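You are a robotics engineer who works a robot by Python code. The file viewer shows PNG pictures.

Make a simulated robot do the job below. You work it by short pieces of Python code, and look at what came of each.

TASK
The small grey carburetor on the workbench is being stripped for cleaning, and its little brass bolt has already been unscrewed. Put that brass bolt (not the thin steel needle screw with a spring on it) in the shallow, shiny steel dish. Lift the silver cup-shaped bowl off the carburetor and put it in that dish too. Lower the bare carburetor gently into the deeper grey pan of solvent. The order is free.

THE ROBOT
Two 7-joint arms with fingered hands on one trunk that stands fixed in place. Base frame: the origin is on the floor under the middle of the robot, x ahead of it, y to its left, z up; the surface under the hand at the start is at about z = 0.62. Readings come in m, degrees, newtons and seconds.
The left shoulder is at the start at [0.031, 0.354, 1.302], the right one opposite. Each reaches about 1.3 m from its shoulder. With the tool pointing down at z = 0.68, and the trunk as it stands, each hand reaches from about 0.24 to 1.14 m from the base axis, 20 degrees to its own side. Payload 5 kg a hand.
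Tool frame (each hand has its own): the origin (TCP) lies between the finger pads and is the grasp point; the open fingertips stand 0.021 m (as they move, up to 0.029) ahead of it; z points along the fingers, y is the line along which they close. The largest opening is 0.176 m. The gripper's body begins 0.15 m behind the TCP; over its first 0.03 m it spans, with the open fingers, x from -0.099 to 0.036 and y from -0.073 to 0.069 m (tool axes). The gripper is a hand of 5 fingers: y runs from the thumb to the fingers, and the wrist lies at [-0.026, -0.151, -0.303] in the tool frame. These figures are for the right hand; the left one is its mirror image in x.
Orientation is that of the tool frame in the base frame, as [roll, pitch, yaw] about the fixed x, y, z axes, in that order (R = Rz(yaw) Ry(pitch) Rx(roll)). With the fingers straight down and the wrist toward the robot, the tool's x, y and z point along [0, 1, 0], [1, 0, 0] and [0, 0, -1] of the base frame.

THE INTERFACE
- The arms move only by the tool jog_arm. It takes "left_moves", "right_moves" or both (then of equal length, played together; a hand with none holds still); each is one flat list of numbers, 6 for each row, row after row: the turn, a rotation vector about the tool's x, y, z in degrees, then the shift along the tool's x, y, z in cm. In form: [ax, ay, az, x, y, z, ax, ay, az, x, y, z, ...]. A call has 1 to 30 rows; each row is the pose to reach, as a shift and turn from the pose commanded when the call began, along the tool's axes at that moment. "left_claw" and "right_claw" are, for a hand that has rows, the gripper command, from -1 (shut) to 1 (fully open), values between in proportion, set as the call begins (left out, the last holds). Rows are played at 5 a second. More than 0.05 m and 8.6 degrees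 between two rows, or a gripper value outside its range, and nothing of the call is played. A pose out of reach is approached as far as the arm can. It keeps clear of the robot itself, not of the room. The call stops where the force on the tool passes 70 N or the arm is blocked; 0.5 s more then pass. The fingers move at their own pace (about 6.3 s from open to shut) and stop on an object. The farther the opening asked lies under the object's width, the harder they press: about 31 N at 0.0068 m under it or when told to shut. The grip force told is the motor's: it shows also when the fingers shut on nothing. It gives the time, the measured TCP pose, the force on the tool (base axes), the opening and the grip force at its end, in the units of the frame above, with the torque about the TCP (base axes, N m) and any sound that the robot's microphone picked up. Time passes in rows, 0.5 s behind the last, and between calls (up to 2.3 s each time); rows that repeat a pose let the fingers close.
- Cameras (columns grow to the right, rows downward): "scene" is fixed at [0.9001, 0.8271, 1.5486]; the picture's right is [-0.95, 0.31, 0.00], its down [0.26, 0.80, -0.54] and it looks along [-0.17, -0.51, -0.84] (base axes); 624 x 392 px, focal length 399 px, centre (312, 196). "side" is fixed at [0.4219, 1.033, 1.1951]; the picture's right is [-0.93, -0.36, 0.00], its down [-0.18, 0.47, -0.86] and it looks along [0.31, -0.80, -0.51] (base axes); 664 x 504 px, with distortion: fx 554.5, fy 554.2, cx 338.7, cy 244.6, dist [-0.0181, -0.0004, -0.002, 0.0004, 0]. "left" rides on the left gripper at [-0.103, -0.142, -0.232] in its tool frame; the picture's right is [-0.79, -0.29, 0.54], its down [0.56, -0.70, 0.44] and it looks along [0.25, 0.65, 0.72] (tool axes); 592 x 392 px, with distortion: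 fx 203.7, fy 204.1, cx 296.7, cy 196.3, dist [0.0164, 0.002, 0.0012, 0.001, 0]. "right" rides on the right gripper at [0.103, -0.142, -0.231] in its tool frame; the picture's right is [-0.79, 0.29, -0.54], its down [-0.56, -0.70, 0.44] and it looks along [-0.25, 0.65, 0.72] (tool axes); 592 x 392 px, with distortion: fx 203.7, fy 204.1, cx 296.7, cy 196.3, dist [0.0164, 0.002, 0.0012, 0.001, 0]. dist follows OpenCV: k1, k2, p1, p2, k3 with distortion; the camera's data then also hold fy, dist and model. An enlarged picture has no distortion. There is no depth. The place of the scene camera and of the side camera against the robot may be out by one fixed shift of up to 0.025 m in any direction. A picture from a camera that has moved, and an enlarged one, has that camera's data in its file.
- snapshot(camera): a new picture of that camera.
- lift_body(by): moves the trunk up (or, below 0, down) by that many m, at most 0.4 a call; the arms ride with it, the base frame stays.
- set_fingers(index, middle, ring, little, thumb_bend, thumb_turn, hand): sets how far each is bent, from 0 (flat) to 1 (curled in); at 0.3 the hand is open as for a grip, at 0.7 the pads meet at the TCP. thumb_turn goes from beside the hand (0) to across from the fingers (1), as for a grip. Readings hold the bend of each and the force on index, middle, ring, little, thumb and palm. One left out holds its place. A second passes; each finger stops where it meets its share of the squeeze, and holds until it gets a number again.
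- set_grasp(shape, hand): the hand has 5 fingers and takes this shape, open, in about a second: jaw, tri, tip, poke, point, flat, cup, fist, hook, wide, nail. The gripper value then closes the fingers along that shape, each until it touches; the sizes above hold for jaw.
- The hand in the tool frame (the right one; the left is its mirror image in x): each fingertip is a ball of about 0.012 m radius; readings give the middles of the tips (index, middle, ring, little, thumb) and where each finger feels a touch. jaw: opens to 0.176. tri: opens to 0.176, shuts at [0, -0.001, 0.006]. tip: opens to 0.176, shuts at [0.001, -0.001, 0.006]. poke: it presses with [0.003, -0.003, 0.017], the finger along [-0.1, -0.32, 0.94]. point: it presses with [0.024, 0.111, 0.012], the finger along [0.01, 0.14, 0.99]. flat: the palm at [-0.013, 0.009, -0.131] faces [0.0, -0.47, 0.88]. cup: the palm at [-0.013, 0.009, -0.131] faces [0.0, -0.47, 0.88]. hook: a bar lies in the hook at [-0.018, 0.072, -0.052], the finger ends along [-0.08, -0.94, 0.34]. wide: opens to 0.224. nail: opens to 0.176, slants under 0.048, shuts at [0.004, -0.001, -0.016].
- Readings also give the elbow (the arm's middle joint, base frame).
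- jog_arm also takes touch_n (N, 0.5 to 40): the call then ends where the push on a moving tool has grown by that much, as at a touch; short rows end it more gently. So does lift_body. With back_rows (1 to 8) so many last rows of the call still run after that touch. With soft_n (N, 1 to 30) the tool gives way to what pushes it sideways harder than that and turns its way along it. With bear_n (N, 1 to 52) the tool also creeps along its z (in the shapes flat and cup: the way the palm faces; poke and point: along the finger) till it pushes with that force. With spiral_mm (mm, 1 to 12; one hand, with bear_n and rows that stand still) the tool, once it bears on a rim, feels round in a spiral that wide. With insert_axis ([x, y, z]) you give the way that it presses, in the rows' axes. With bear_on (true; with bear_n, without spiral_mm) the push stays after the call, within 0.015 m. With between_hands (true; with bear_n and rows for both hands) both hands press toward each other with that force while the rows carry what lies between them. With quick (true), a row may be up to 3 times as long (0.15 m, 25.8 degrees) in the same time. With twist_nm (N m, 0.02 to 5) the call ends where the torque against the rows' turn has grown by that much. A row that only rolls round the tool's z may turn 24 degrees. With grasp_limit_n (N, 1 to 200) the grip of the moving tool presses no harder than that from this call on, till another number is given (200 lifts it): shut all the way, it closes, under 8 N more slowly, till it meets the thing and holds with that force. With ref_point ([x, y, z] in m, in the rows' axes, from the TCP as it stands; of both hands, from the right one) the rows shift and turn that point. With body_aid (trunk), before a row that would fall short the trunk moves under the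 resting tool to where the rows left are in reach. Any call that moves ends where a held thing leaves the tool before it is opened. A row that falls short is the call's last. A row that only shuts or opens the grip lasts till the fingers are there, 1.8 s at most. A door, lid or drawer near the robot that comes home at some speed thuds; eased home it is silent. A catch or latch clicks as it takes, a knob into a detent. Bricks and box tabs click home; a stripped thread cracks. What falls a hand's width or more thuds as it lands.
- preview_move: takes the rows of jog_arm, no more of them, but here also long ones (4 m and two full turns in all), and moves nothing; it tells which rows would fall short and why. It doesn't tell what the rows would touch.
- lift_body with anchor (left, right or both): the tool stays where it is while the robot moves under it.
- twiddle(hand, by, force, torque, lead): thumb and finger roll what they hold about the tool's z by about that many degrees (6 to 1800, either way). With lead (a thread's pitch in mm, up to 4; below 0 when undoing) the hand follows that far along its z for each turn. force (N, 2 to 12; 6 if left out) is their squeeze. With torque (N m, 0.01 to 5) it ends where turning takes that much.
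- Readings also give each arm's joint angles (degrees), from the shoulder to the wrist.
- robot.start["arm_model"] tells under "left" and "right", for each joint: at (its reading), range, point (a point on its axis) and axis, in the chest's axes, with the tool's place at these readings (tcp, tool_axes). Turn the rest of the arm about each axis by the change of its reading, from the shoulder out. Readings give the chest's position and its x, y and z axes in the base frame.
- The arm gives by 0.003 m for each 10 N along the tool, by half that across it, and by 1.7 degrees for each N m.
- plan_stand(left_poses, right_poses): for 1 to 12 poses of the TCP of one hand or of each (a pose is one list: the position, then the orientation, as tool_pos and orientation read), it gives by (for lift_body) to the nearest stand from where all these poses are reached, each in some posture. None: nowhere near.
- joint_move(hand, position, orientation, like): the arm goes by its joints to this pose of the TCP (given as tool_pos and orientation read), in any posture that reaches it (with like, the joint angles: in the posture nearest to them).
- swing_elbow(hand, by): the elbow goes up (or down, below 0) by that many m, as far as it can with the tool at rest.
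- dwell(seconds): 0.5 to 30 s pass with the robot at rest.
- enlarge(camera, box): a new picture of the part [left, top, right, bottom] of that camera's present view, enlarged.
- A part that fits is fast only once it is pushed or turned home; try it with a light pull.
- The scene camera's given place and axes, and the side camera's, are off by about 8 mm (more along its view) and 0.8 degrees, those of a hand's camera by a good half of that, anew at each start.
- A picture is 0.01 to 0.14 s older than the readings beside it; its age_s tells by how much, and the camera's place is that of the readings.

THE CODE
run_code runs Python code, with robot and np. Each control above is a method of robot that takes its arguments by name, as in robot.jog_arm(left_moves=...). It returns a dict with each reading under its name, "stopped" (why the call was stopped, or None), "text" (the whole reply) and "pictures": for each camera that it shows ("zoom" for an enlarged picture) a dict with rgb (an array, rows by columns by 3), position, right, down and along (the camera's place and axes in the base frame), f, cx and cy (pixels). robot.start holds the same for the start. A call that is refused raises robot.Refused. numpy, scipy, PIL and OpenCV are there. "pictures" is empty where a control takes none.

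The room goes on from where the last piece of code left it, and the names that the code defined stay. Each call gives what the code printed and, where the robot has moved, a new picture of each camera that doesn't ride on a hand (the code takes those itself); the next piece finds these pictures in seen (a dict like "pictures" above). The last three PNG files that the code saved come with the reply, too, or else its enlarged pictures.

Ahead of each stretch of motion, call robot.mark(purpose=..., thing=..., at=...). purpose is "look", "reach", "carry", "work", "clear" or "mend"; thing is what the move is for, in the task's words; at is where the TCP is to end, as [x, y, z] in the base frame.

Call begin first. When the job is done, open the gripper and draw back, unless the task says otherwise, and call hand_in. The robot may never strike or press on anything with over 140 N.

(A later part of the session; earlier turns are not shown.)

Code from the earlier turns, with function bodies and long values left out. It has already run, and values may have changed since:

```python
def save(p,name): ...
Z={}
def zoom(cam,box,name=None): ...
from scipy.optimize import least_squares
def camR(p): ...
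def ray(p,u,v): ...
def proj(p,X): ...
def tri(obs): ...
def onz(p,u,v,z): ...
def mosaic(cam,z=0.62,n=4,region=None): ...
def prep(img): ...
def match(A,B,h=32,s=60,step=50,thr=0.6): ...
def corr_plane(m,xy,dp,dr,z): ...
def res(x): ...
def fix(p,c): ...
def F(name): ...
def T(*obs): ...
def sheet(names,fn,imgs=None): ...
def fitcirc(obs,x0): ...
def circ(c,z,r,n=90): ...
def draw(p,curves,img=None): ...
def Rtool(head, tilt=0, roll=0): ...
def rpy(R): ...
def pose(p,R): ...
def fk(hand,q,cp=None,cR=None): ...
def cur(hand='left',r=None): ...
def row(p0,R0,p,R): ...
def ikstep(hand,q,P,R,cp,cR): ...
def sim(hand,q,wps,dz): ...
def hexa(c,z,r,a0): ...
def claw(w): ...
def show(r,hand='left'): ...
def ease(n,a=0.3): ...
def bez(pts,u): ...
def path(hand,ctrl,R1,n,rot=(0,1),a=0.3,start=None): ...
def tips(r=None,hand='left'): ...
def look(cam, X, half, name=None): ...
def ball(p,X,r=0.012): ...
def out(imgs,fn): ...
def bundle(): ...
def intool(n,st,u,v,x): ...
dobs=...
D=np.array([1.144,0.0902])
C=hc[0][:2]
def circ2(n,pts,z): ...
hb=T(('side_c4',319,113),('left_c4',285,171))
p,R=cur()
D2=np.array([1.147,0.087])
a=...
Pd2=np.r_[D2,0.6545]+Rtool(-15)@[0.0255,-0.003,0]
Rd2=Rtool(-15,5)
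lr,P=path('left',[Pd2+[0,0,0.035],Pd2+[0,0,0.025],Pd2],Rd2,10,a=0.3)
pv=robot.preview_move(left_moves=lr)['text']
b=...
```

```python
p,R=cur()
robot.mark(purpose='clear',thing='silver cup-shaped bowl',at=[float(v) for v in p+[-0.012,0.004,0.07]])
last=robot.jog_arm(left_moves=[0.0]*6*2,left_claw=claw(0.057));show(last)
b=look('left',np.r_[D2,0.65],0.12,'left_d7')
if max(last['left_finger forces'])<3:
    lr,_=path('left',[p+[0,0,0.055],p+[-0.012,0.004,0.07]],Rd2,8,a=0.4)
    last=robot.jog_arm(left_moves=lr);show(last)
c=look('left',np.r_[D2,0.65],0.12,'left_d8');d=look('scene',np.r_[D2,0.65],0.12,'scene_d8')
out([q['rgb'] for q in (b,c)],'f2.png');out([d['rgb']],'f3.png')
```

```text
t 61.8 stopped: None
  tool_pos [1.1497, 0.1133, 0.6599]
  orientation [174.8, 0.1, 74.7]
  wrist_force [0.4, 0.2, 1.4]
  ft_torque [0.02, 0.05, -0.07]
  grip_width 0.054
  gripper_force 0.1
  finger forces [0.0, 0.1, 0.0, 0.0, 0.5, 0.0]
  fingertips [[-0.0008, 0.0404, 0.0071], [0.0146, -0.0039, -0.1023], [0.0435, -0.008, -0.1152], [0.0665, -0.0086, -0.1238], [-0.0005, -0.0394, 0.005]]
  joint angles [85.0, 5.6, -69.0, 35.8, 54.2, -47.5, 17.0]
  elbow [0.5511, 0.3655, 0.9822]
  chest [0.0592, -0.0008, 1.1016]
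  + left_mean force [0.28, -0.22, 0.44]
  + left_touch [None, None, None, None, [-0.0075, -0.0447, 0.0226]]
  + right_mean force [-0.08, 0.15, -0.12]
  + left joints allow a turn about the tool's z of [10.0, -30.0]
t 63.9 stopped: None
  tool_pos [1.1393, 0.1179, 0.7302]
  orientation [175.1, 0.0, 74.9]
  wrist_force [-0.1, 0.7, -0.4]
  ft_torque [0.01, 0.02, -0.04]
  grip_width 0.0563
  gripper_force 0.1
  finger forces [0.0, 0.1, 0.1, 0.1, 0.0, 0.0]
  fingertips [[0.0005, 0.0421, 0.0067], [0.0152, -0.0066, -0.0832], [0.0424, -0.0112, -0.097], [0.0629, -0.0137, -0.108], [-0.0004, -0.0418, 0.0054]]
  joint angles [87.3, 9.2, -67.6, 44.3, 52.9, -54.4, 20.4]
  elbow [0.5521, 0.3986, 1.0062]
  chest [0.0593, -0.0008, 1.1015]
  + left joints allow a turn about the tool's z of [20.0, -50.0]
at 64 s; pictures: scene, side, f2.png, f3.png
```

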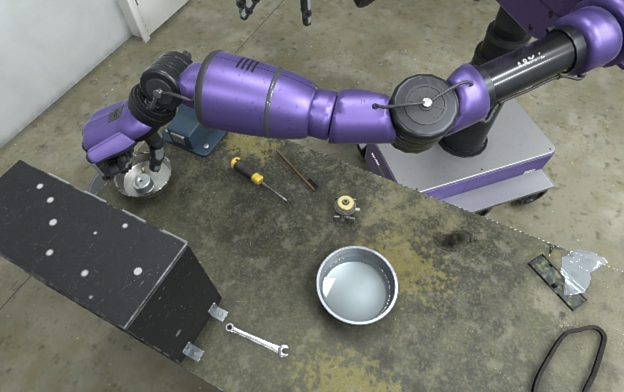

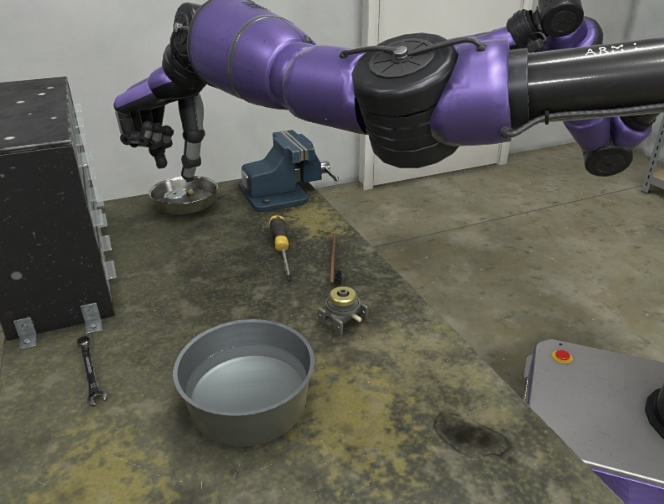

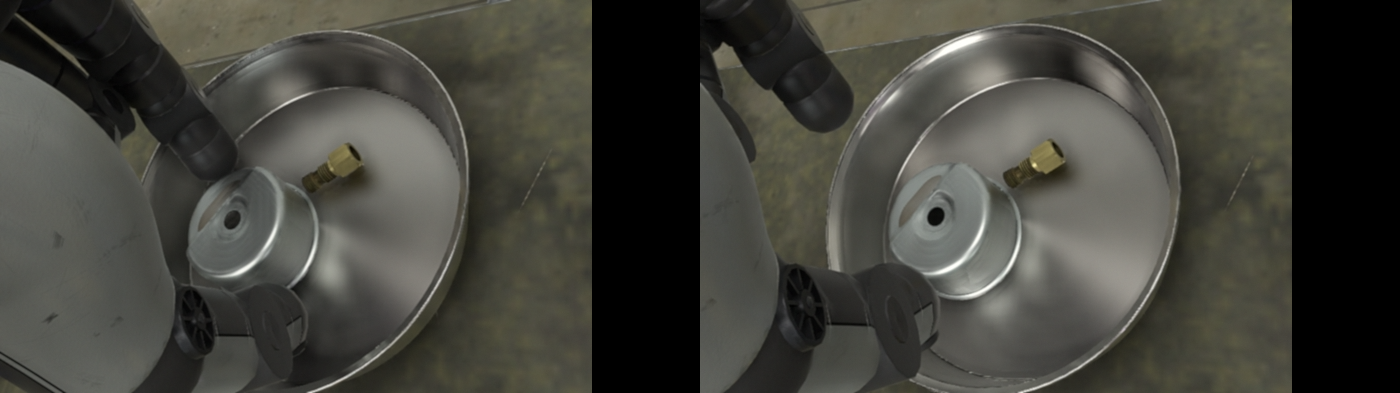

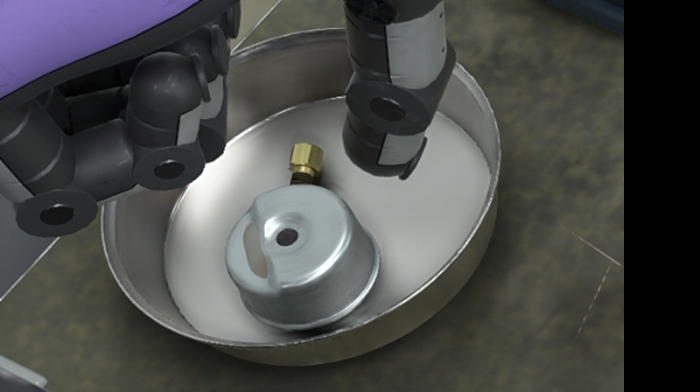

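```python
post=T(('side_bare',332,131),('scene_bare',315,141));print('post',post)
sa=T(('side_bare',130,343),('scene_bare',208,333));sb=T(('side_bare',291,449),('scene_bare',381,352));print(sa,sb,np.degrees(np.arctan2(*(sa[0]-sb[0])[[1,0]])))
ni=T(('side_bare',479,379),('scene_bare',463,229));print('nip',ni,np.degrees(np.arctan2(*(ni[0]-post[0])[[1,0]])),np.linalg.norm((ni[0]-post[0])[:2]))
C2=post[0][:2];ang=np.arctan2(*(sa[0]-sb[0])[[1,0]]);e1=np.array([np.cos(ang),np.sin(ang),0]);e2=np.array([-np.sin(ang),np.cos(ang),0])
def rect(a0,a1,b0,b1,z): return np.array([np.r_[C2,z]+a*e1+b*e2 for a,b in [(a0,b0),(a1,b0),(a1,b1),(a0,b1),(a0,b0)]])
cs=[circ(C2,0.657,0.027),circ(C2,0.651,0.027),circ(C2,0.6735,0.0205)]+[rect(s*0.013,s*0.029,t*0.0235,t*0.0305,0.650) for s in(-1,1) for t in (-1,1)]
out([draw(F(n),cs) for n in ('side_bare','scene_bare')],'f2.png')
pobs=[('scene_pan',[(132,188),(292,33),(470,207),(308,360)]),('side_pan',[(85,220),(360,32),(573,170),(300,365)])]
pan=fitcirc(pobs,[0.7,0.55,0.69,0.09]);print('pan',pan)
print('panbottom',fitcirc([('scene_pan',[(157,210),(280,98),(420,232)]),('side_pan',[(148,305),(365,157),(533,245)]),('left_pan',[(198,270),(335,130),(218,326)])],[0.7,0.55,0.63,0.07]))
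```

```text
post (array([0.6665, 0.3537, 0.6792]), [0.0, 0.0])
(array([0.6985, 0.3729, 0.6365]), [0.0, 0.0]) (array([0.6603, 0.3905, 0.6358]), [0.0003, 0.0003]) -24.73078441955389
nip (array([0.632 , 0.3699, 0.6448]), [0.0002, 0.0002]) 154.90542464582077 0.0380988692752792
pan (array([0.7206, 0.5643, 0.6923, 0.0887]), np.float64(0.00018884802858315953))
panbottom (array([0.7222, 0.5635, 0.6385, 0.0735]), np.float64(0.001118982897106942))
at 64 s; pictures: f2.png
```

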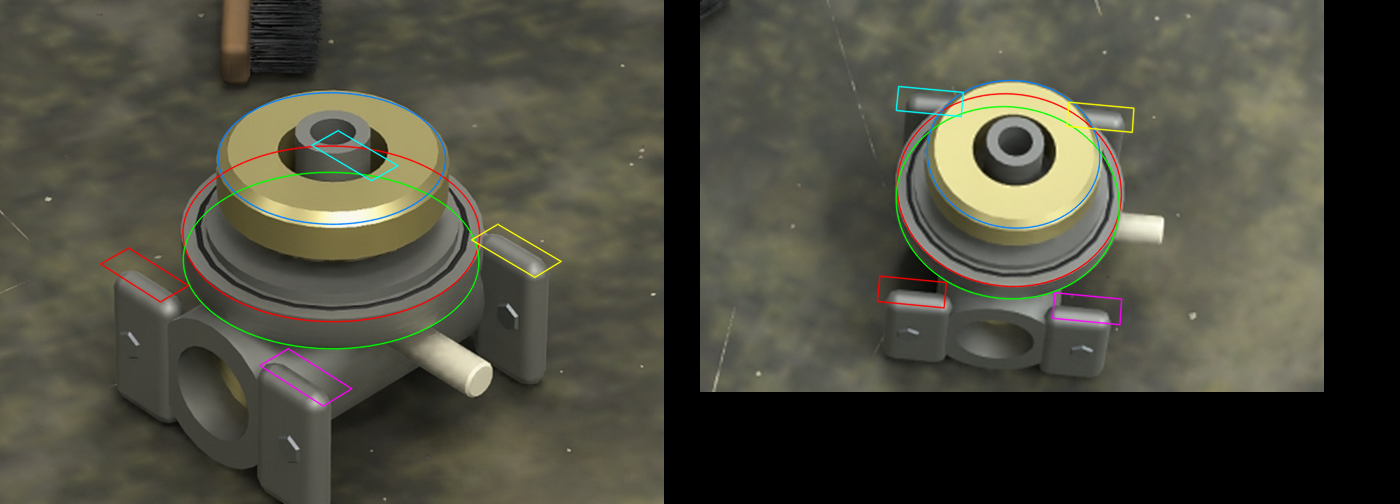

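```python
Cc=np.array([0.6662,0.3535])
Rc=Rtool(-1,0);Pc=np.r_[Cc,0.6548]-Rc@[0,0.002,0.006];print(Pc)
lr,P=path('left',[[1.10,0.135,0.76],[0.75,0.31,0.77],Pc+[0,0,0.10],Pc+[0,0,0.045]],Rc,20,a=0.25)
pv=robot.preview_move(left_moves=lr+row(*cur(),Pc,Rc))['text'];print(pv);print(P[-7:])
if 'every row is in reach' in pv:
    robot.mark(purpose='reach',thing='bare carburetor',at=[float(v) for v in Pc])
    last=robot.jog_arm(left_moves=lr,left_claw=claw(0.072));show(last)
    tp=tips();print(tp[[0,4]],tp[[0,4]].mean(0))
    b=look('left',np.r_[Cc,0.665],0.09,'left_e1');c=look('side',np.r_[Cc,0.67],0.085,'side_e1')
    dp=Pc-cur()[0]
    out([draw(q,[circ(Cc,0.657,0.027),ball(q,tp[0]+dp),ball(q,tp[4]+dp,0.0145),circ(Cc,0.6792,0.0065)]) for q in (b,c)],'f2.png')
```

```text
[0.6642 0.3535 0.6608]
every row is in reach
left fingertips at the last pose, as now bent (base frame): [[0.705, 0.349, 0.651], [0.656, 0.364, 0.741], [0.651, 0.392, 0.755], [0.649, 0.412, 0.766], [0.621, 0.35, 0.653]]
[[0.7728 0.299  0.7559]
 [0.7428 0.314  0.7528]
 [0.7137 0.3286 0.7476]
 [0.6881 0.3415 0.739 ]
 [0.6705 0.3504 0.7258]
 [0.6646 0.3533 0.7118]
 [0.6642 0.3535 0.7058]]
t 68.4 stopped: None
  tool_pos [0.6619, 0.3492, 0.7021]
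  orientation [179.7, 0.2, 89.4]
  wrist_force [0.5, -0.3, 0.7]
  ft_torque [-0.03, -0.02, -0.01]
  grip_width 0.0685
  gripper_force 0.0
  finger forces [0.0, 0.1, 0.0, 0.1, 0.1, 0.0]
  fingertips [[0.0003, 0.0491, 0.0068], [0.0149, -0.0062, -0.0833], [0.0424, -0.0112, -0.097], [0.0629, -0.0137, -0.108], [0.0001, -0.0504, 0.0042]]
  joint angles [68.5, 63.9, -67.6, 134.1, 41.3, -79.5, 68.1]
  elbow [0.2861, 0.7867, 0.9844]
  chest [0.059, -0.0007, 1.1017]
  + left joints allow a turn about the tool's z of [230.0, -100.0]
[[0.711  0.349  0.6956]
 [0.6115 0.3498 0.6976]] [0.6613 0.3494 0.6966]
at 68 s; pictures: scene, side, f2.png
```

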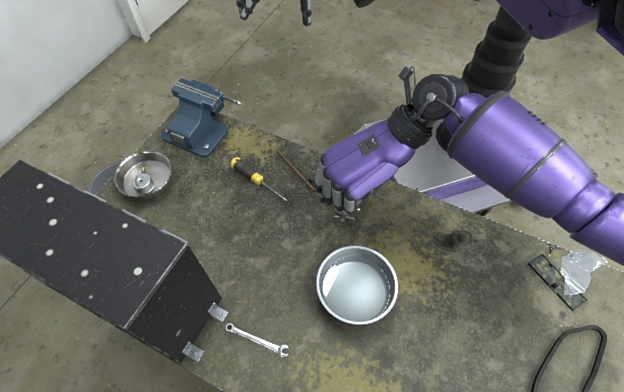

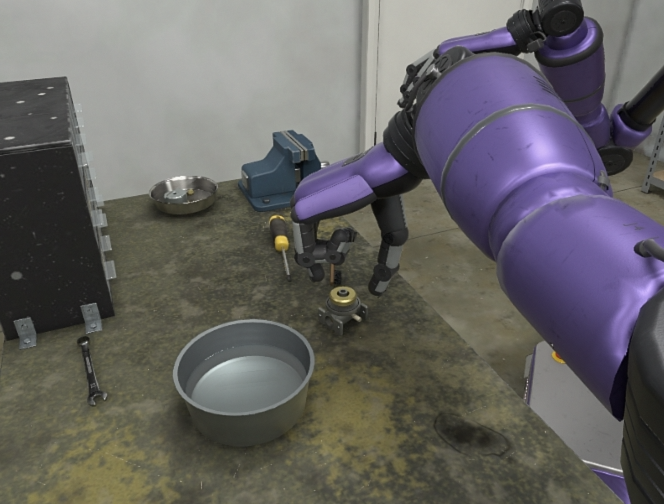

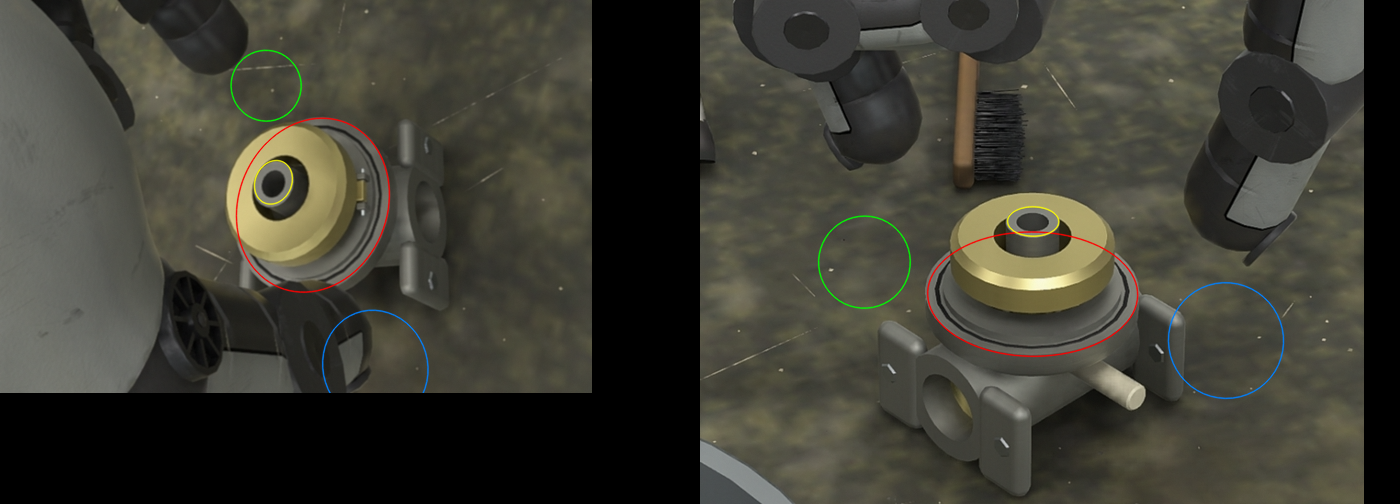

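```python
def camoff(name,st):
    p,R=cur('left',st);return R.T@(Z[name]['position']-p),R.T@camR(Z[name])
CO=camoff('left_carb',robot.start);print(CO[0],camoff('left_e1',last)[0])
def now():
    q=robot.snapshot(camera='left')['pictures']['left'];R=camR(q)@CO[1].T;return q['position']-R@CO[0],R
st=now();print(st[0],rpy(st[1]))
Pc=np.array([0.6638,0.3535,0.6607])
lr,P=path('left',[Pc+[0,0,0.03],Pc+[0,0,0.02],Pc],Rc,8,a=0.35,start=st)
robot.mark(purpose='reach',thing='bare carburetor',at=[float(v) for v in Pc])
last=robot.jog_arm(left_moves=lr);show(last)
tp=tips();print(tp[[0,4]],tp[[0,4]].mean(0),now()[0])
b=look('left',np.r_[Cc,0.655],0.09,'left_e2');c=look('side',np.r_[Cc,0.66],0.085,'side_e2')
out([draw(q,[circ(Cc,0.657,0.027),ball(q,tp[0]),ball(q,tp[4],0.0145)]) for q in (b,c)],'f2.png')
```

```text
[-0.1038 -0.141  -0.2311] [-0.1026 -0.1423 -0.2311]
[0.6601 0.3503 0.7017] [179.7877   0.2667  89.4601]
t 70.5 stopped: None
  tool_pos [0.6665, 0.3532, 0.6629]
  orientation [180.0, -0.5, 89.2]
  wrist_force [0.3, -0.7, -1.8]
  ft_torque [0.0, 0.09, 0.0]
  grip_width 0.0685
  gripper_force 0.0
  finger forces [0.0, 0.1, 0.0, 0.1, 0.0, 0.0]
  fingertips [[0.0003, 0.0491, 0.0068], [0.0149, -0.0062, -0.0833], [0.0424, -0.0112, -0.097], [0.0629, -0.0137, -0.108], [0.0001, -0.0504, 0.0042]]
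  joint angles [66.4, 63.4, -70.4, 132.1, 37.3, -76.8, 68.5]
  elbow [0.2838, 0.7866, 0.9714]
  chest [0.0588, -0.0007, 1.1016]
  + left joints allow a turn about the tool's z of [230.0, -100.0]
[[0.7156 0.3529 0.6561]
 [0.6161 0.354  0.6587]] [0.6659 0.3535 0.6574] [0.6651 0.3537 0.6609]
at 70 s; pictures: scene, side, f2.png
```

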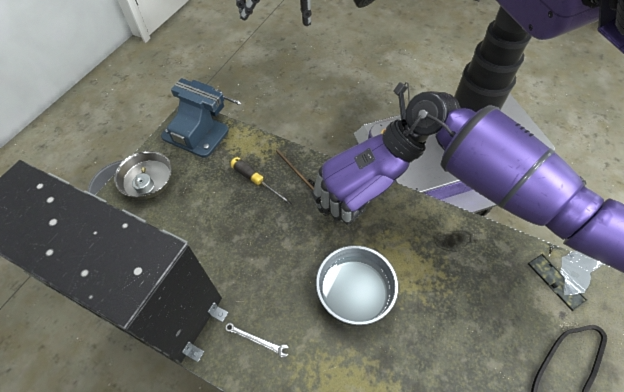

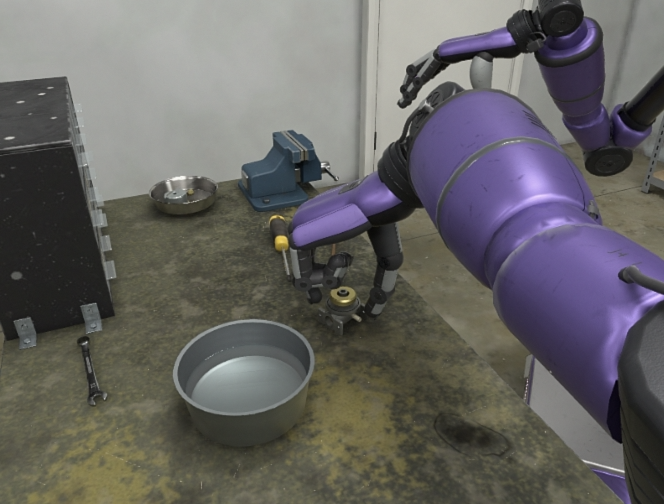

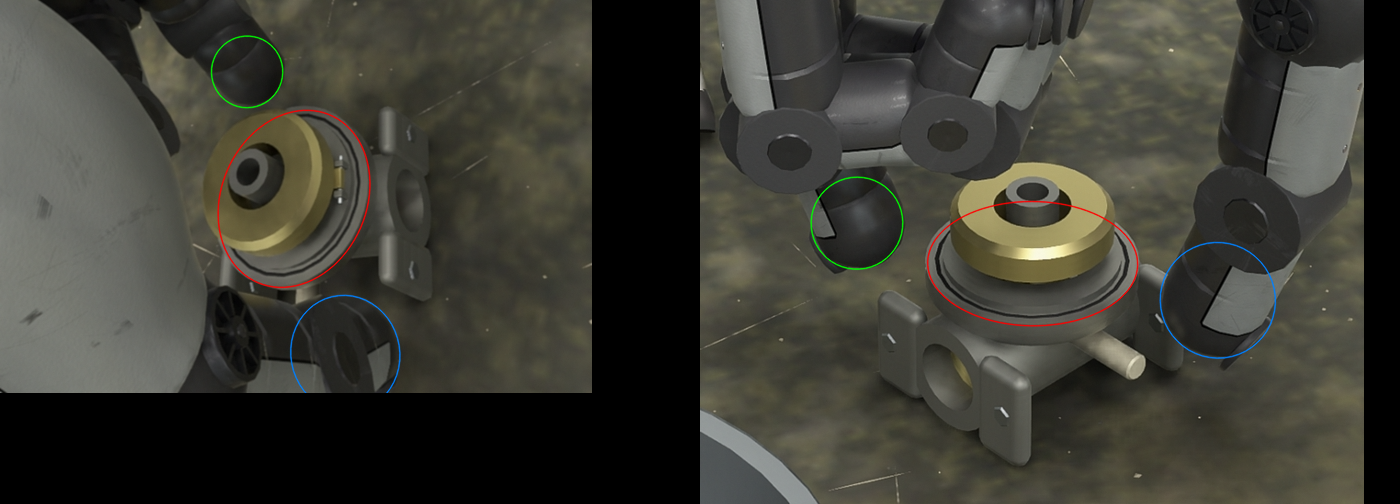

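```python
p,R=cur();r1=row(p,R,p+[-0.0015,0,-0.002],R)
robot.mark(purpose='reach',thing='bare carburetor',at=[float(v) for v in p+[-0.0015,0,-0.002]])
last=robot.jog_arm(left_moves=r1*4,left_claw=-1,grasp_limit_n=13);show(last)
SC=last
b=look('side',np.r_[Cc,0.665],0.085,'side_e3')
ff=last['left_finger forces']
if ff[0]>5 and ff[4]>5 and last['left_grip_width']>0.044:
    p,R=cur()
    robot.mark(purpose='carry',thing='bare carburetor',at=[0.72,0.564,0.675])
    last=robot.jog_arm(left_moves=sum([row(p,R,p+[0,0,z],R) for z in [0.002,0.006,0.012,0.019,0.025]],[]));show(last)
c=look('side',np.r_[Cc,0.665],0.085,'side_e4')
out([b['rgb'],c['rgb']],'f2.png')
d=look('left',cur()[0],0.09,'left_e4');out([d['rgb']],'f3.png')
```

```text
t 71.8 stopped: None
  tool_pos [0.6652, 0.3526, 0.6595]
  orientation [180.0, -0.4, 89.2]
  wrist_force [1.4, -0.2, -0.3]
  ft_torque [0.04, -0.03, 0.02]
  grip_width 0.0475
  gripper_force 13.2
  finger forces [11.8, 0.0, 0.0, 0.0, 11.5, 0.0]
  fingertips [[0.0001, 0.0371, 0.0072], [0.0148, -0.007, -0.0877], [0.0428, -0.0124, -0.102], [0.0627, -0.0122, -0.1135], [0.0001, -0.0383, 0.0048]]
  joint angles [66.2, 63.5, -70.4, 132.2, 37.1, -76.7, 68.7]
  elbow [0.285, 0.784, 0.9666]
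  chest [0.059, -0.0007, 1.1016]
  + left_mean force [0.09, 0.22, 0.32]
  + left_touch [[-0.0015, 0.0287, 0.0076], None, None, None, [-0.0002, -0.0264, 0.0053]]
  + right_mean force [0.09, 0.11, -0.19]
  + left joints allow a turn about the tool's z of [230.0, -100.0]
t 73.2 stopped: None
  tool_pos [0.6645, 0.3529, 0.6848]
  orientation [179.9, -0.4, 89.2]
  wrist_force [-0.4, -0.6, -1.9]
  ft_torque [0.02, -0.04, 0.0]
  grip_width 0.0471
  gripper_force 12.7
  finger forces [11.9, 0.1, 0.0, 0.1, 11.8, 0.1]
  fingertips [[-0.0008, 0.0368, 0.0071], [0.0148, -0.0041, -0.1033], [0.0437, -0.0075, -0.1138], [0.0643, -0.0102, -0.1229], [0.0001, -0.0383, 0.0048]]
  joint angles [67.7, 63.8, -68.8, 133.2, 39.7, -78.5, 68.0]
  elbow [0.2807, 0.7901, 0.979]
  chest [0.0589, -0.0006, 1.1016]
  + left_touch [[-0.0006, 0.0279, 0.0067], None, None, None, [-0.0001, -0.027, 0.0049]]
  + left joints allow a turn about the tool's z of [230.0, -100.0]
at 73 s; pictures: scene, side, f2.png, f3.png
```

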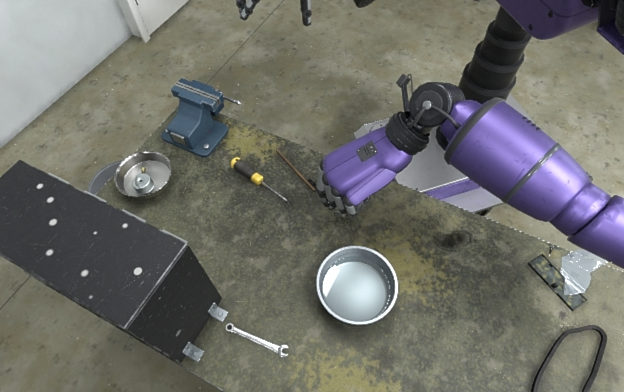

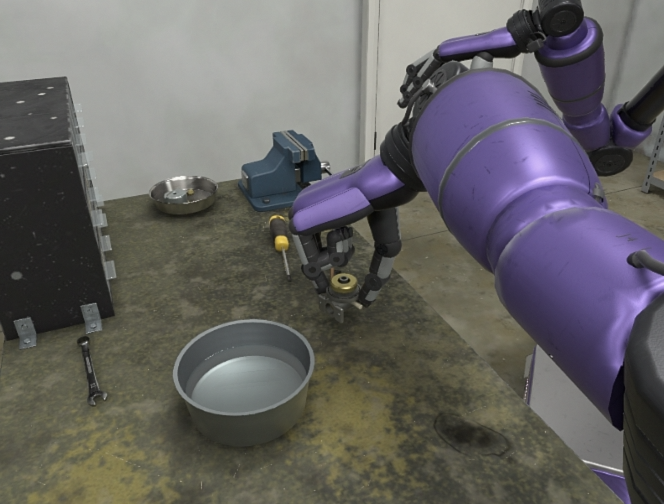

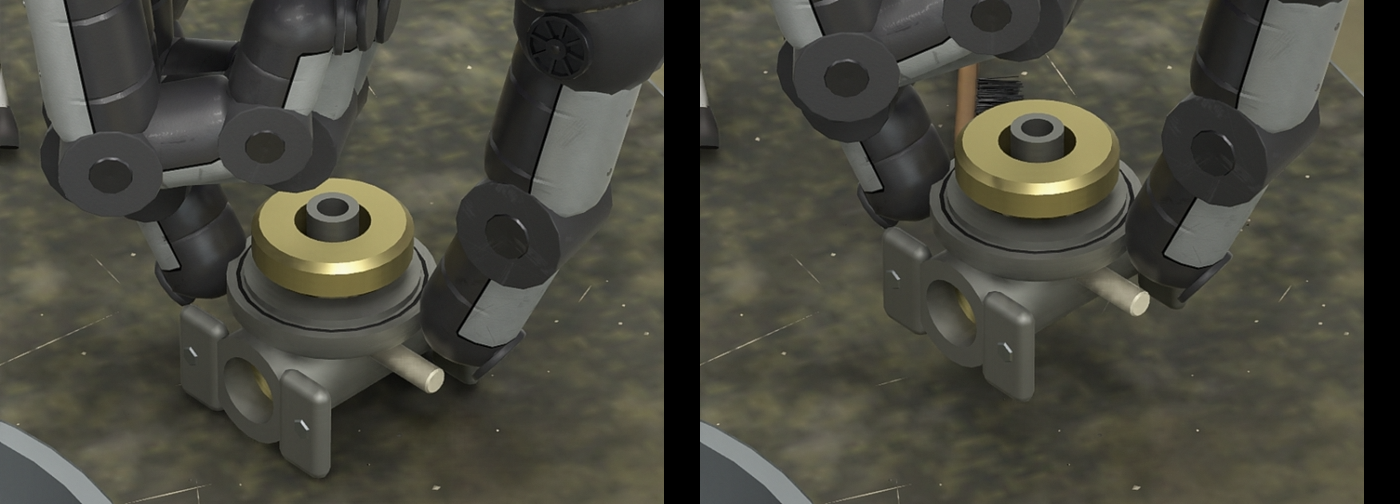

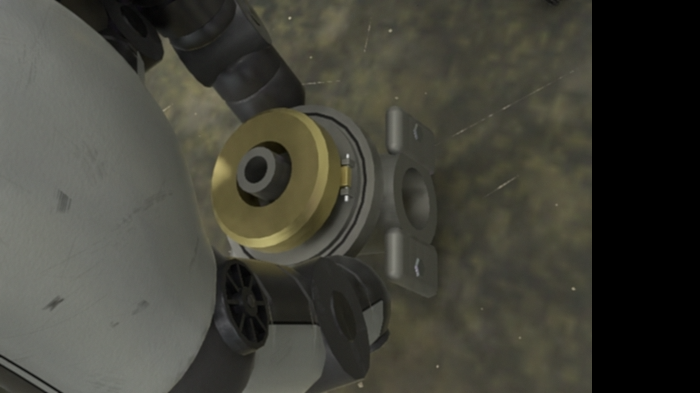

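```python
p,R=cur();PN=np.array([0.7206,0.5643])
Rp=Rtool(3,0)
lr,P=path('left',[p+[0,0,0.09],p+[0.01,0.04,0.10],np.r_[PN,0.775]-[0.01,0.04,0],np.r_[PN,0.78],np.r_[PN,0.735]],Rp,20,a=0.3)
dd=np.linalg.norm(P[:,:2]-PN,axis=1);k=(dd<0.135)&(dd>0.035);print('clear over rim',(P[k,2]-0.039-0.6923).min())
pv=robot.preview_move(left_moves=lr+row(p,R,np.r_[PN,0.66],Rp))['text'];print(pv)
if 'every row is in reach' in pv and (P[k,2]-0.039-0.6923).min()>0.02:
    robot.mark(purpose='carry',thing='bare carburetor',at=[0.7206,0.5643,0.675])
    last=robot.jog_arm(left_moves=lr);show(last)
    b=look('left',np.r_[PN,0.68],0.17,'left_p1');c=look('scene',np.r_[PN,0.69],0.17,'scene_p1')
    out([draw(q,[circ(PN,0.6923,0.0887)]) for q in (b,c)],'f2.png')
```

```text
clear over rim 0.04127169999167235
every row is in reach
left fingertips at the last pose, as now bent (base frame): [[0.759, 0.565, 0.653], [0.717, 0.579, 0.763], [0.712, 0.608, 0.774], [0.709, 0.629, 0.783], [0.684, 0.562, 0.655]]
t 77.7 stopped: None
  tool_pos [0.7215, 0.5629, 0.7356]
  orientation [-179.8, 0.2, 92.8]
  wrist_force [0.1, 0.3, -3.0]
  ft_torque [0.04, -0.04, 0.0]
  grip_width 0.0462
  gripper_force 13.3
  finger forces [12.5, 0.0, 0.0, 0.0, 12.5, 0.0]
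  fingertips [[-0.0008, 0.0368, 0.0071], [0.0148, -0.0041, -0.1033], [0.0437, -0.0075, -0.1138], [0.0643, -0.0102, -0.1229], [-0.0008, -0.0366, 0.0057]]
  joint angles [69.9, 80.3, -63.9, 119.7, 57.4, -62.0, 48.1]
  elbow [0.1722, 0.8396, 1.0542]
  chest [0.059, -0.0006, 1.1013]
  + left_touch [[-0.0011, 0.0281, 0.0067], None, None, None, [-0.0006, -0.026, 0.0058]]
  + left joints allow a turn about the tool's z of [200.0, -130.0]
at 78 s; pictures: scene, side, f2.png
```

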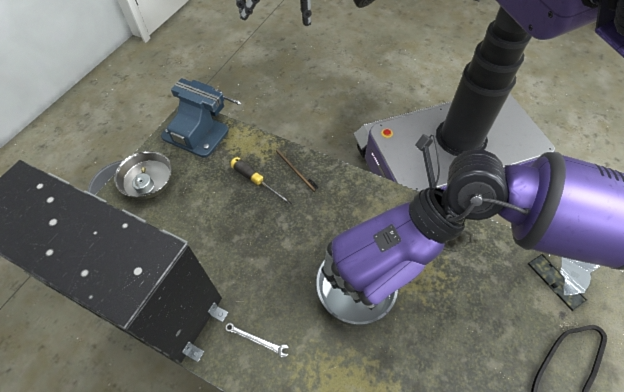

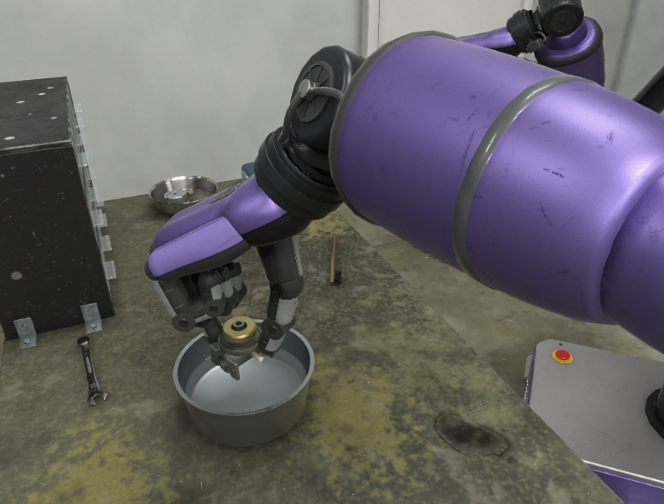

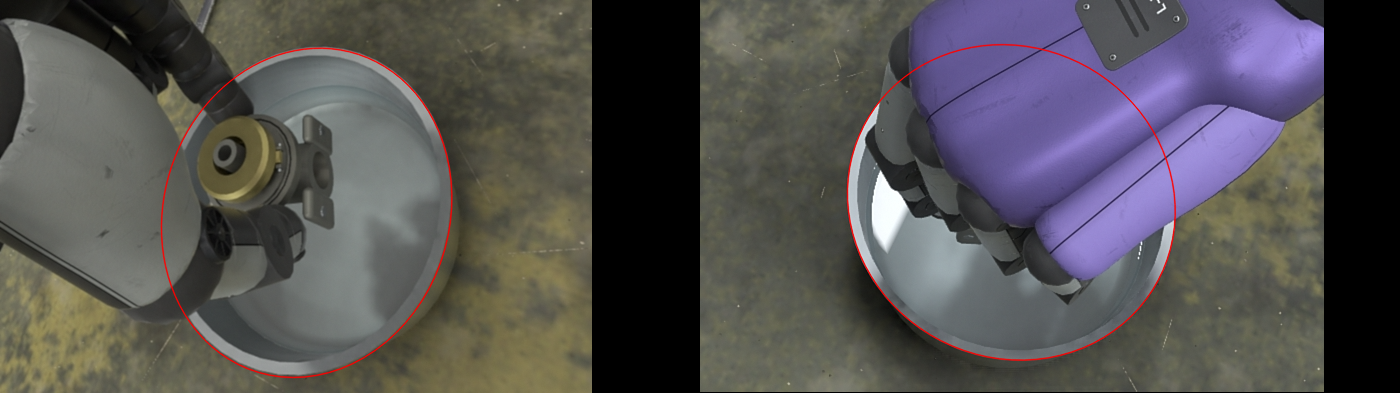

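```python
p,R=cur()
dz=np.cumsum([0.003,0.004]+[0.005]*4+[0.004]*3+[0.003]*3+[0.002]*14)
print(p[2]-dz[-1],len(dz))
lr=sum([row(p,R,p+np.r_[(PN-p[:2])*min(1,z/0.02),-z],R) for z in dz],[])
robot.mark(purpose='carry',thing='bare carburetor',at=[0.7206,0.5643,0.67])
last=robot.jog_arm(left_moves=lr,touch_n=2.5);show(last)
b=look('left',np.r_[PN,0.66],0.14,'left_p2');c=look('side',np.r_[PN,0.68],0.12,'side_p2')
out([q['rgb'] for q in (b,c)],'f2.png')
```

```text
0.6596 26
t 83.3 stopped: stopped in row 26 (left hand): the force on the tool changed by as much as was asked; the commanded pose now lies on the row's line, as far along as the tool got
  tool_pos [0.7201, 0.5647, 0.6645]
  orientation [-179.8, 0.2, 92.8]
  wrist_force [0.7, -1.2, -0.1]
  ft_torque [-0.02, -0.01, 0.0]
  grip_width 0.0478
  gripper_force 12.9
  finger forces [13.9, 0.1, 0.0, 0.0, 14.1, 0.0]
  fingertips [[-0.0001, 0.0376, 0.0064], [0.0148, -0.0041, -0.1033], [0.0437, -0.0075, -0.1138], [0.0643, -0.0102, -0.1229], [-0.0006, -0.0385, 0.0056]]
  joint angles [64.0, 79.2, -65.9, 118.0, 50.7, -56.3, 51.2]
  elbow [0.1745, 0.8384, 1.0378]
  chest [0.059, -0.0006, 1.1012]
  + left_touch [[-0.0021, 0.0275, 0.0067], None, None, None, [-0.0001, -0.0265, 0.0054]]
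  + left joints allow a turn about the tool's z of [200.0, -130.0]
  + stopped in row 26 (left hand) the force on the tool changed by as much as was asked; the commanded pose now lies on the row's line, as far along as the tool got
at 83 s; pictures: scene, side, f2.png
```

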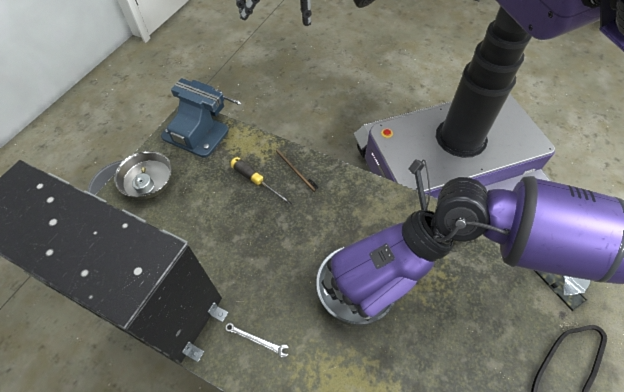

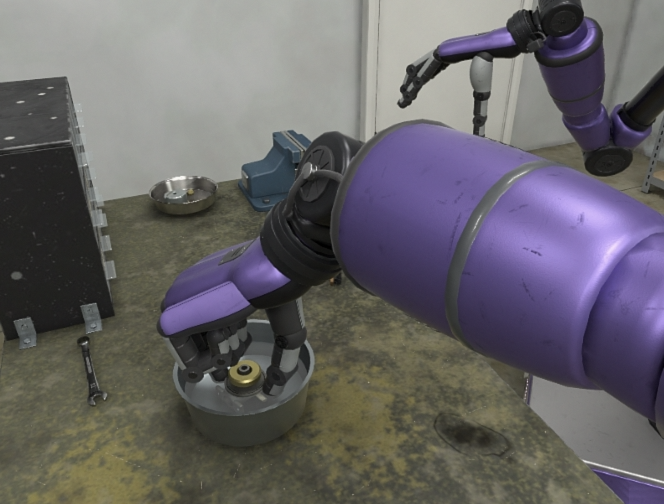

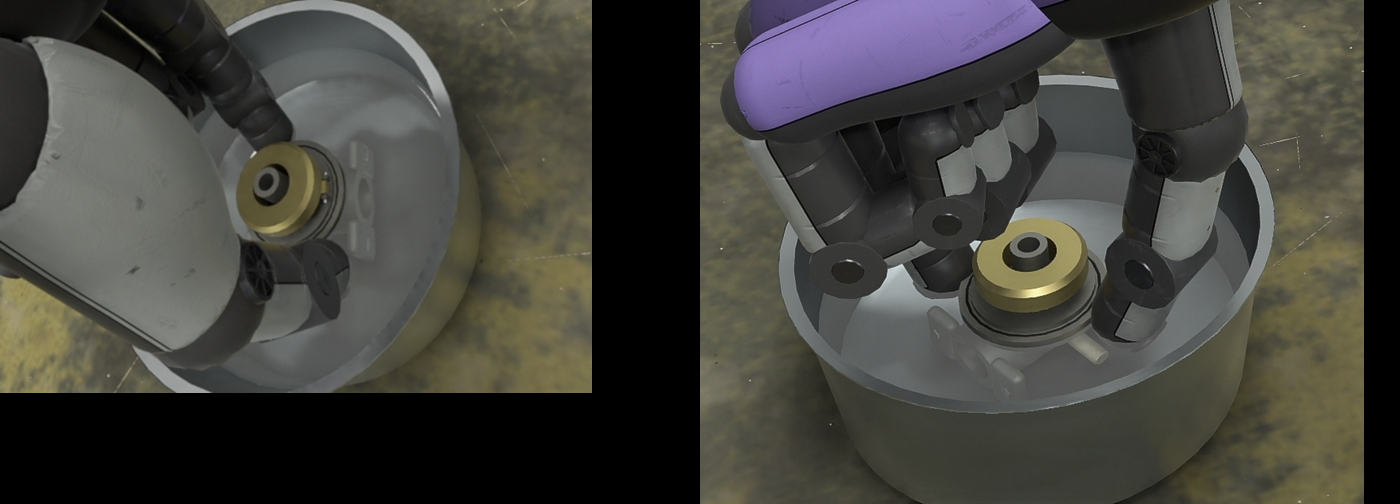

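```python
p,R=cur()
robot.mark(purpose='clear',thing='bare carburetor',at=[0.58,0.62,0.86])
last=robot.jog_arm(left_moves=[0.0]*6*2,left_claw=claw(0.063));show(last)
if max(last['left_finger forces'])<2:
    last=robot.jog_arm(left_moves=sum([row(p,R,p+[0,0,z],R) for z in [0.004,0.012,0.025,0.042,0.06,0.078]],[]));show(last)
    p,R=cur()
    lr,P=path('left',[p+[0,0,0.08],[0.58,0.62,0.86]],Rtool(3,5),12,a=0.3)
    pv=robot.preview_move(left_moves=lr)['text'];print(pv)
    if 'every row is in reach' in pv and max(last['left_finger forces'])<1:
        last=robot.jog_arm(left_moves=lr,left_claw=1);show(last)
a=look('scene',np.r_[PN,0.66],0.17,'scene_end');b=look('side',np.r_[PN,0.66],0.13,'side_end');c=look('scene',np.r_[D2,0.65],0.13,'scene_end2');d=look('side',np.r_[D2,0.65],0.1,'side_end2')
out([draw(q,[circ(PN,0.6923,0.0887)]) for q in (a,b)],'f2.png');out([c['rgb'],d['rgb']],'f3.png')
```

```text
t 84.6 stopped: None
  tool_pos [0.72, 0.5649, 0.6647]
  orientation [-179.8, 0.2, 92.8]
  wrist_force [-0.9, 0.5, -0.3]
  ft_torque [0.04, -0.01, 0.01]
  grip_width 0.0609
  gripper_force 0.0
  finger forces [0.0, 0.0, 0.0, 0.1, 0.0, 0.0]
  fingertips [[0.0001, 0.0442, 0.007], [0.0145, -0.0052, -0.0831], [0.0437, -0.0135, -0.0968], [0.064, -0.014, -0.1082], [-0.0002, -0.0459, 0.0053]]
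  joint angles [64.0, 79.2, -65.9, 117.9, 50.8, -56.4, 51.2]
  elbow [0.1745, 0.8384, 1.0378]
  chest [0.059, -0.0006, 1.1012]
  + left_mean force [0.06, 0.01, 0.03]
  + right_mean force [-0.02, -0.13, -0.01]
  + left joints allow a turn about the tool's z of [200.0, -130.0]
t 86.3 stopped: None
  tool_pos [0.7203, 0.5657, 0.7424]
  orientation [-179.9, 0.2, 92.8]
  wrist_force [-0.5, 0.5, -0.8]
  ft_torque [-0.04, 0.04, 0.02]
  grip_width 0.0607
  gripper_force 0.1
  finger forces [0.1, 0.0, 0.0, 0.0, 0.1, 0.0]
  fingertips [[0.0001, 0.0442, 0.007], [0.0145, -0.0052, -0.0831], [0.0437, -0.0135, -0.0968], [0.064, -0.014, -0.1082], [-0.0002, -0.0459, 0.0053]]
  joint angles [68.3, 80.4, -61.4, 119.9, 57.8, -62.8, 47.6]
  elbow [0.1717, 0.8418, 1.0545]
  chest [0.059, -0.0005, 1.1012]
  + left joints allow a turn about the tool's z of [200.0, -130.0]
every row is in reach
left fingertips at the last pose, as now bent (base frame): [[0.626, 0.622, 0.857], [0.567, 0.634, 0.943], [0.557, 0.662, 0.956], [0.554, 0.682, 0.967], [0.535, 0.617, 0.851]]
t 89.2 stopped: None
  tool_pos [0.5813, 0.6192, 0.8597]
  orientation [175.0, -0.1, 93.0]
  wrist_force [-0.3, -1.0, -0.2]
  ft_torque [0.06, -0.02, 0.01]
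  grip_width 0.1645
  gripper_force 0.1
  finger forces [0.0, 0.1, 0.0, 0.0, 0.1, 0.0]
  fingertips [[0.0002, 0.1009, 0.0047], [0.0156, -0.0056, -0.0817], [0.0437, -0.0135, -0.0968], [0.064, -0.014, -0.1082], [-0.0002, -0.1016, 0.0039]]
  joint angles [73.6, 106.3, -60.1, 135.5, 70.3, -54.1, 43.6]
  elbow [-0.0287, 0.8429, 1.1636]
  chest [0.058, 0.0005, 1.1001]
  + left joints allow a turn about the tool's z of [210.0, -60.0]
at 89 s; pictures: scene, side, f2.png, f3.png
```

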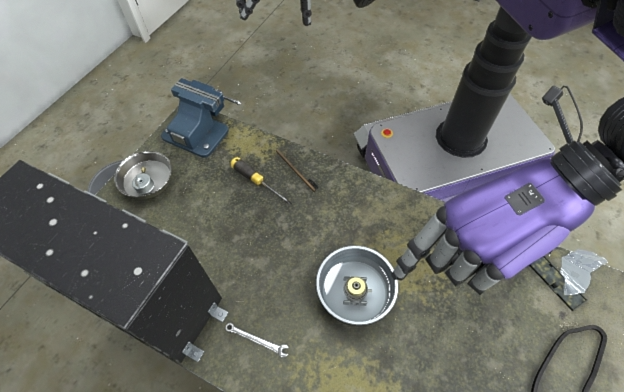

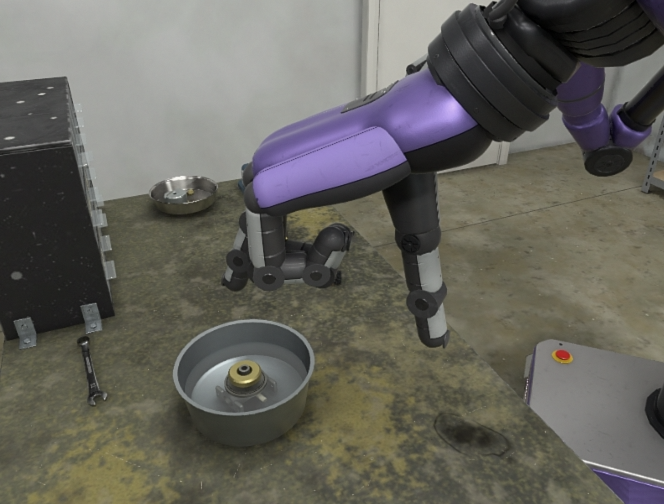

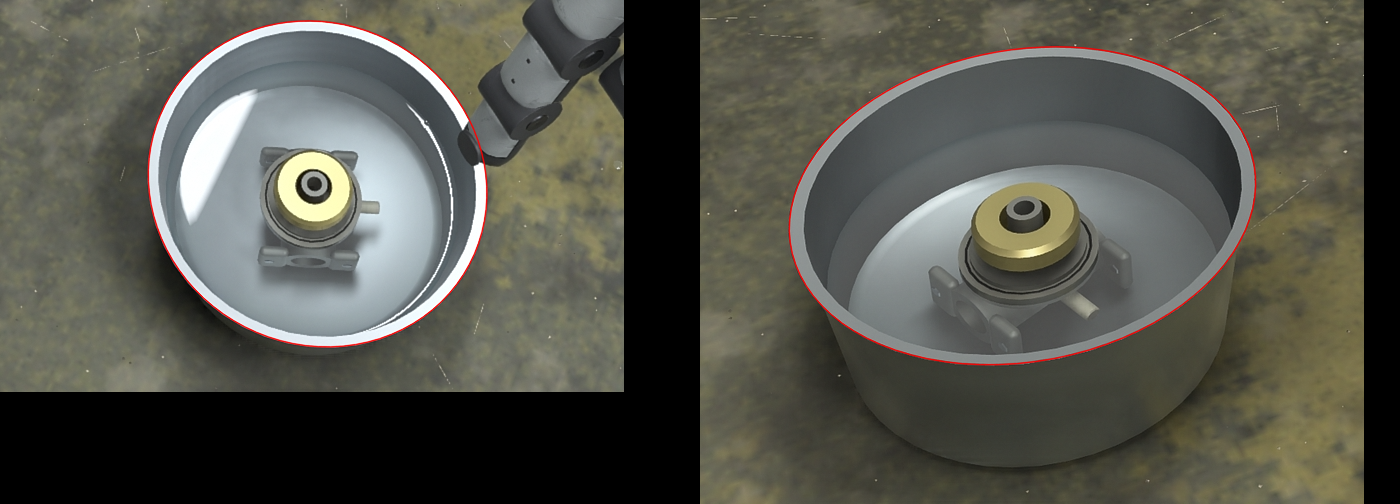

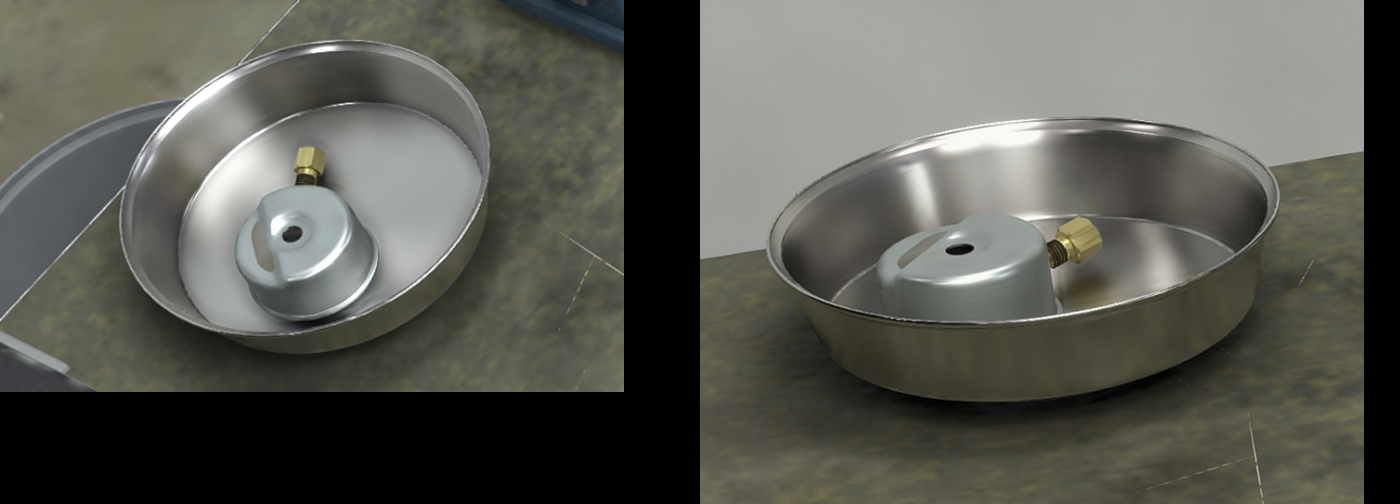

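Request:
hand_in()

```text
Handed in.
```

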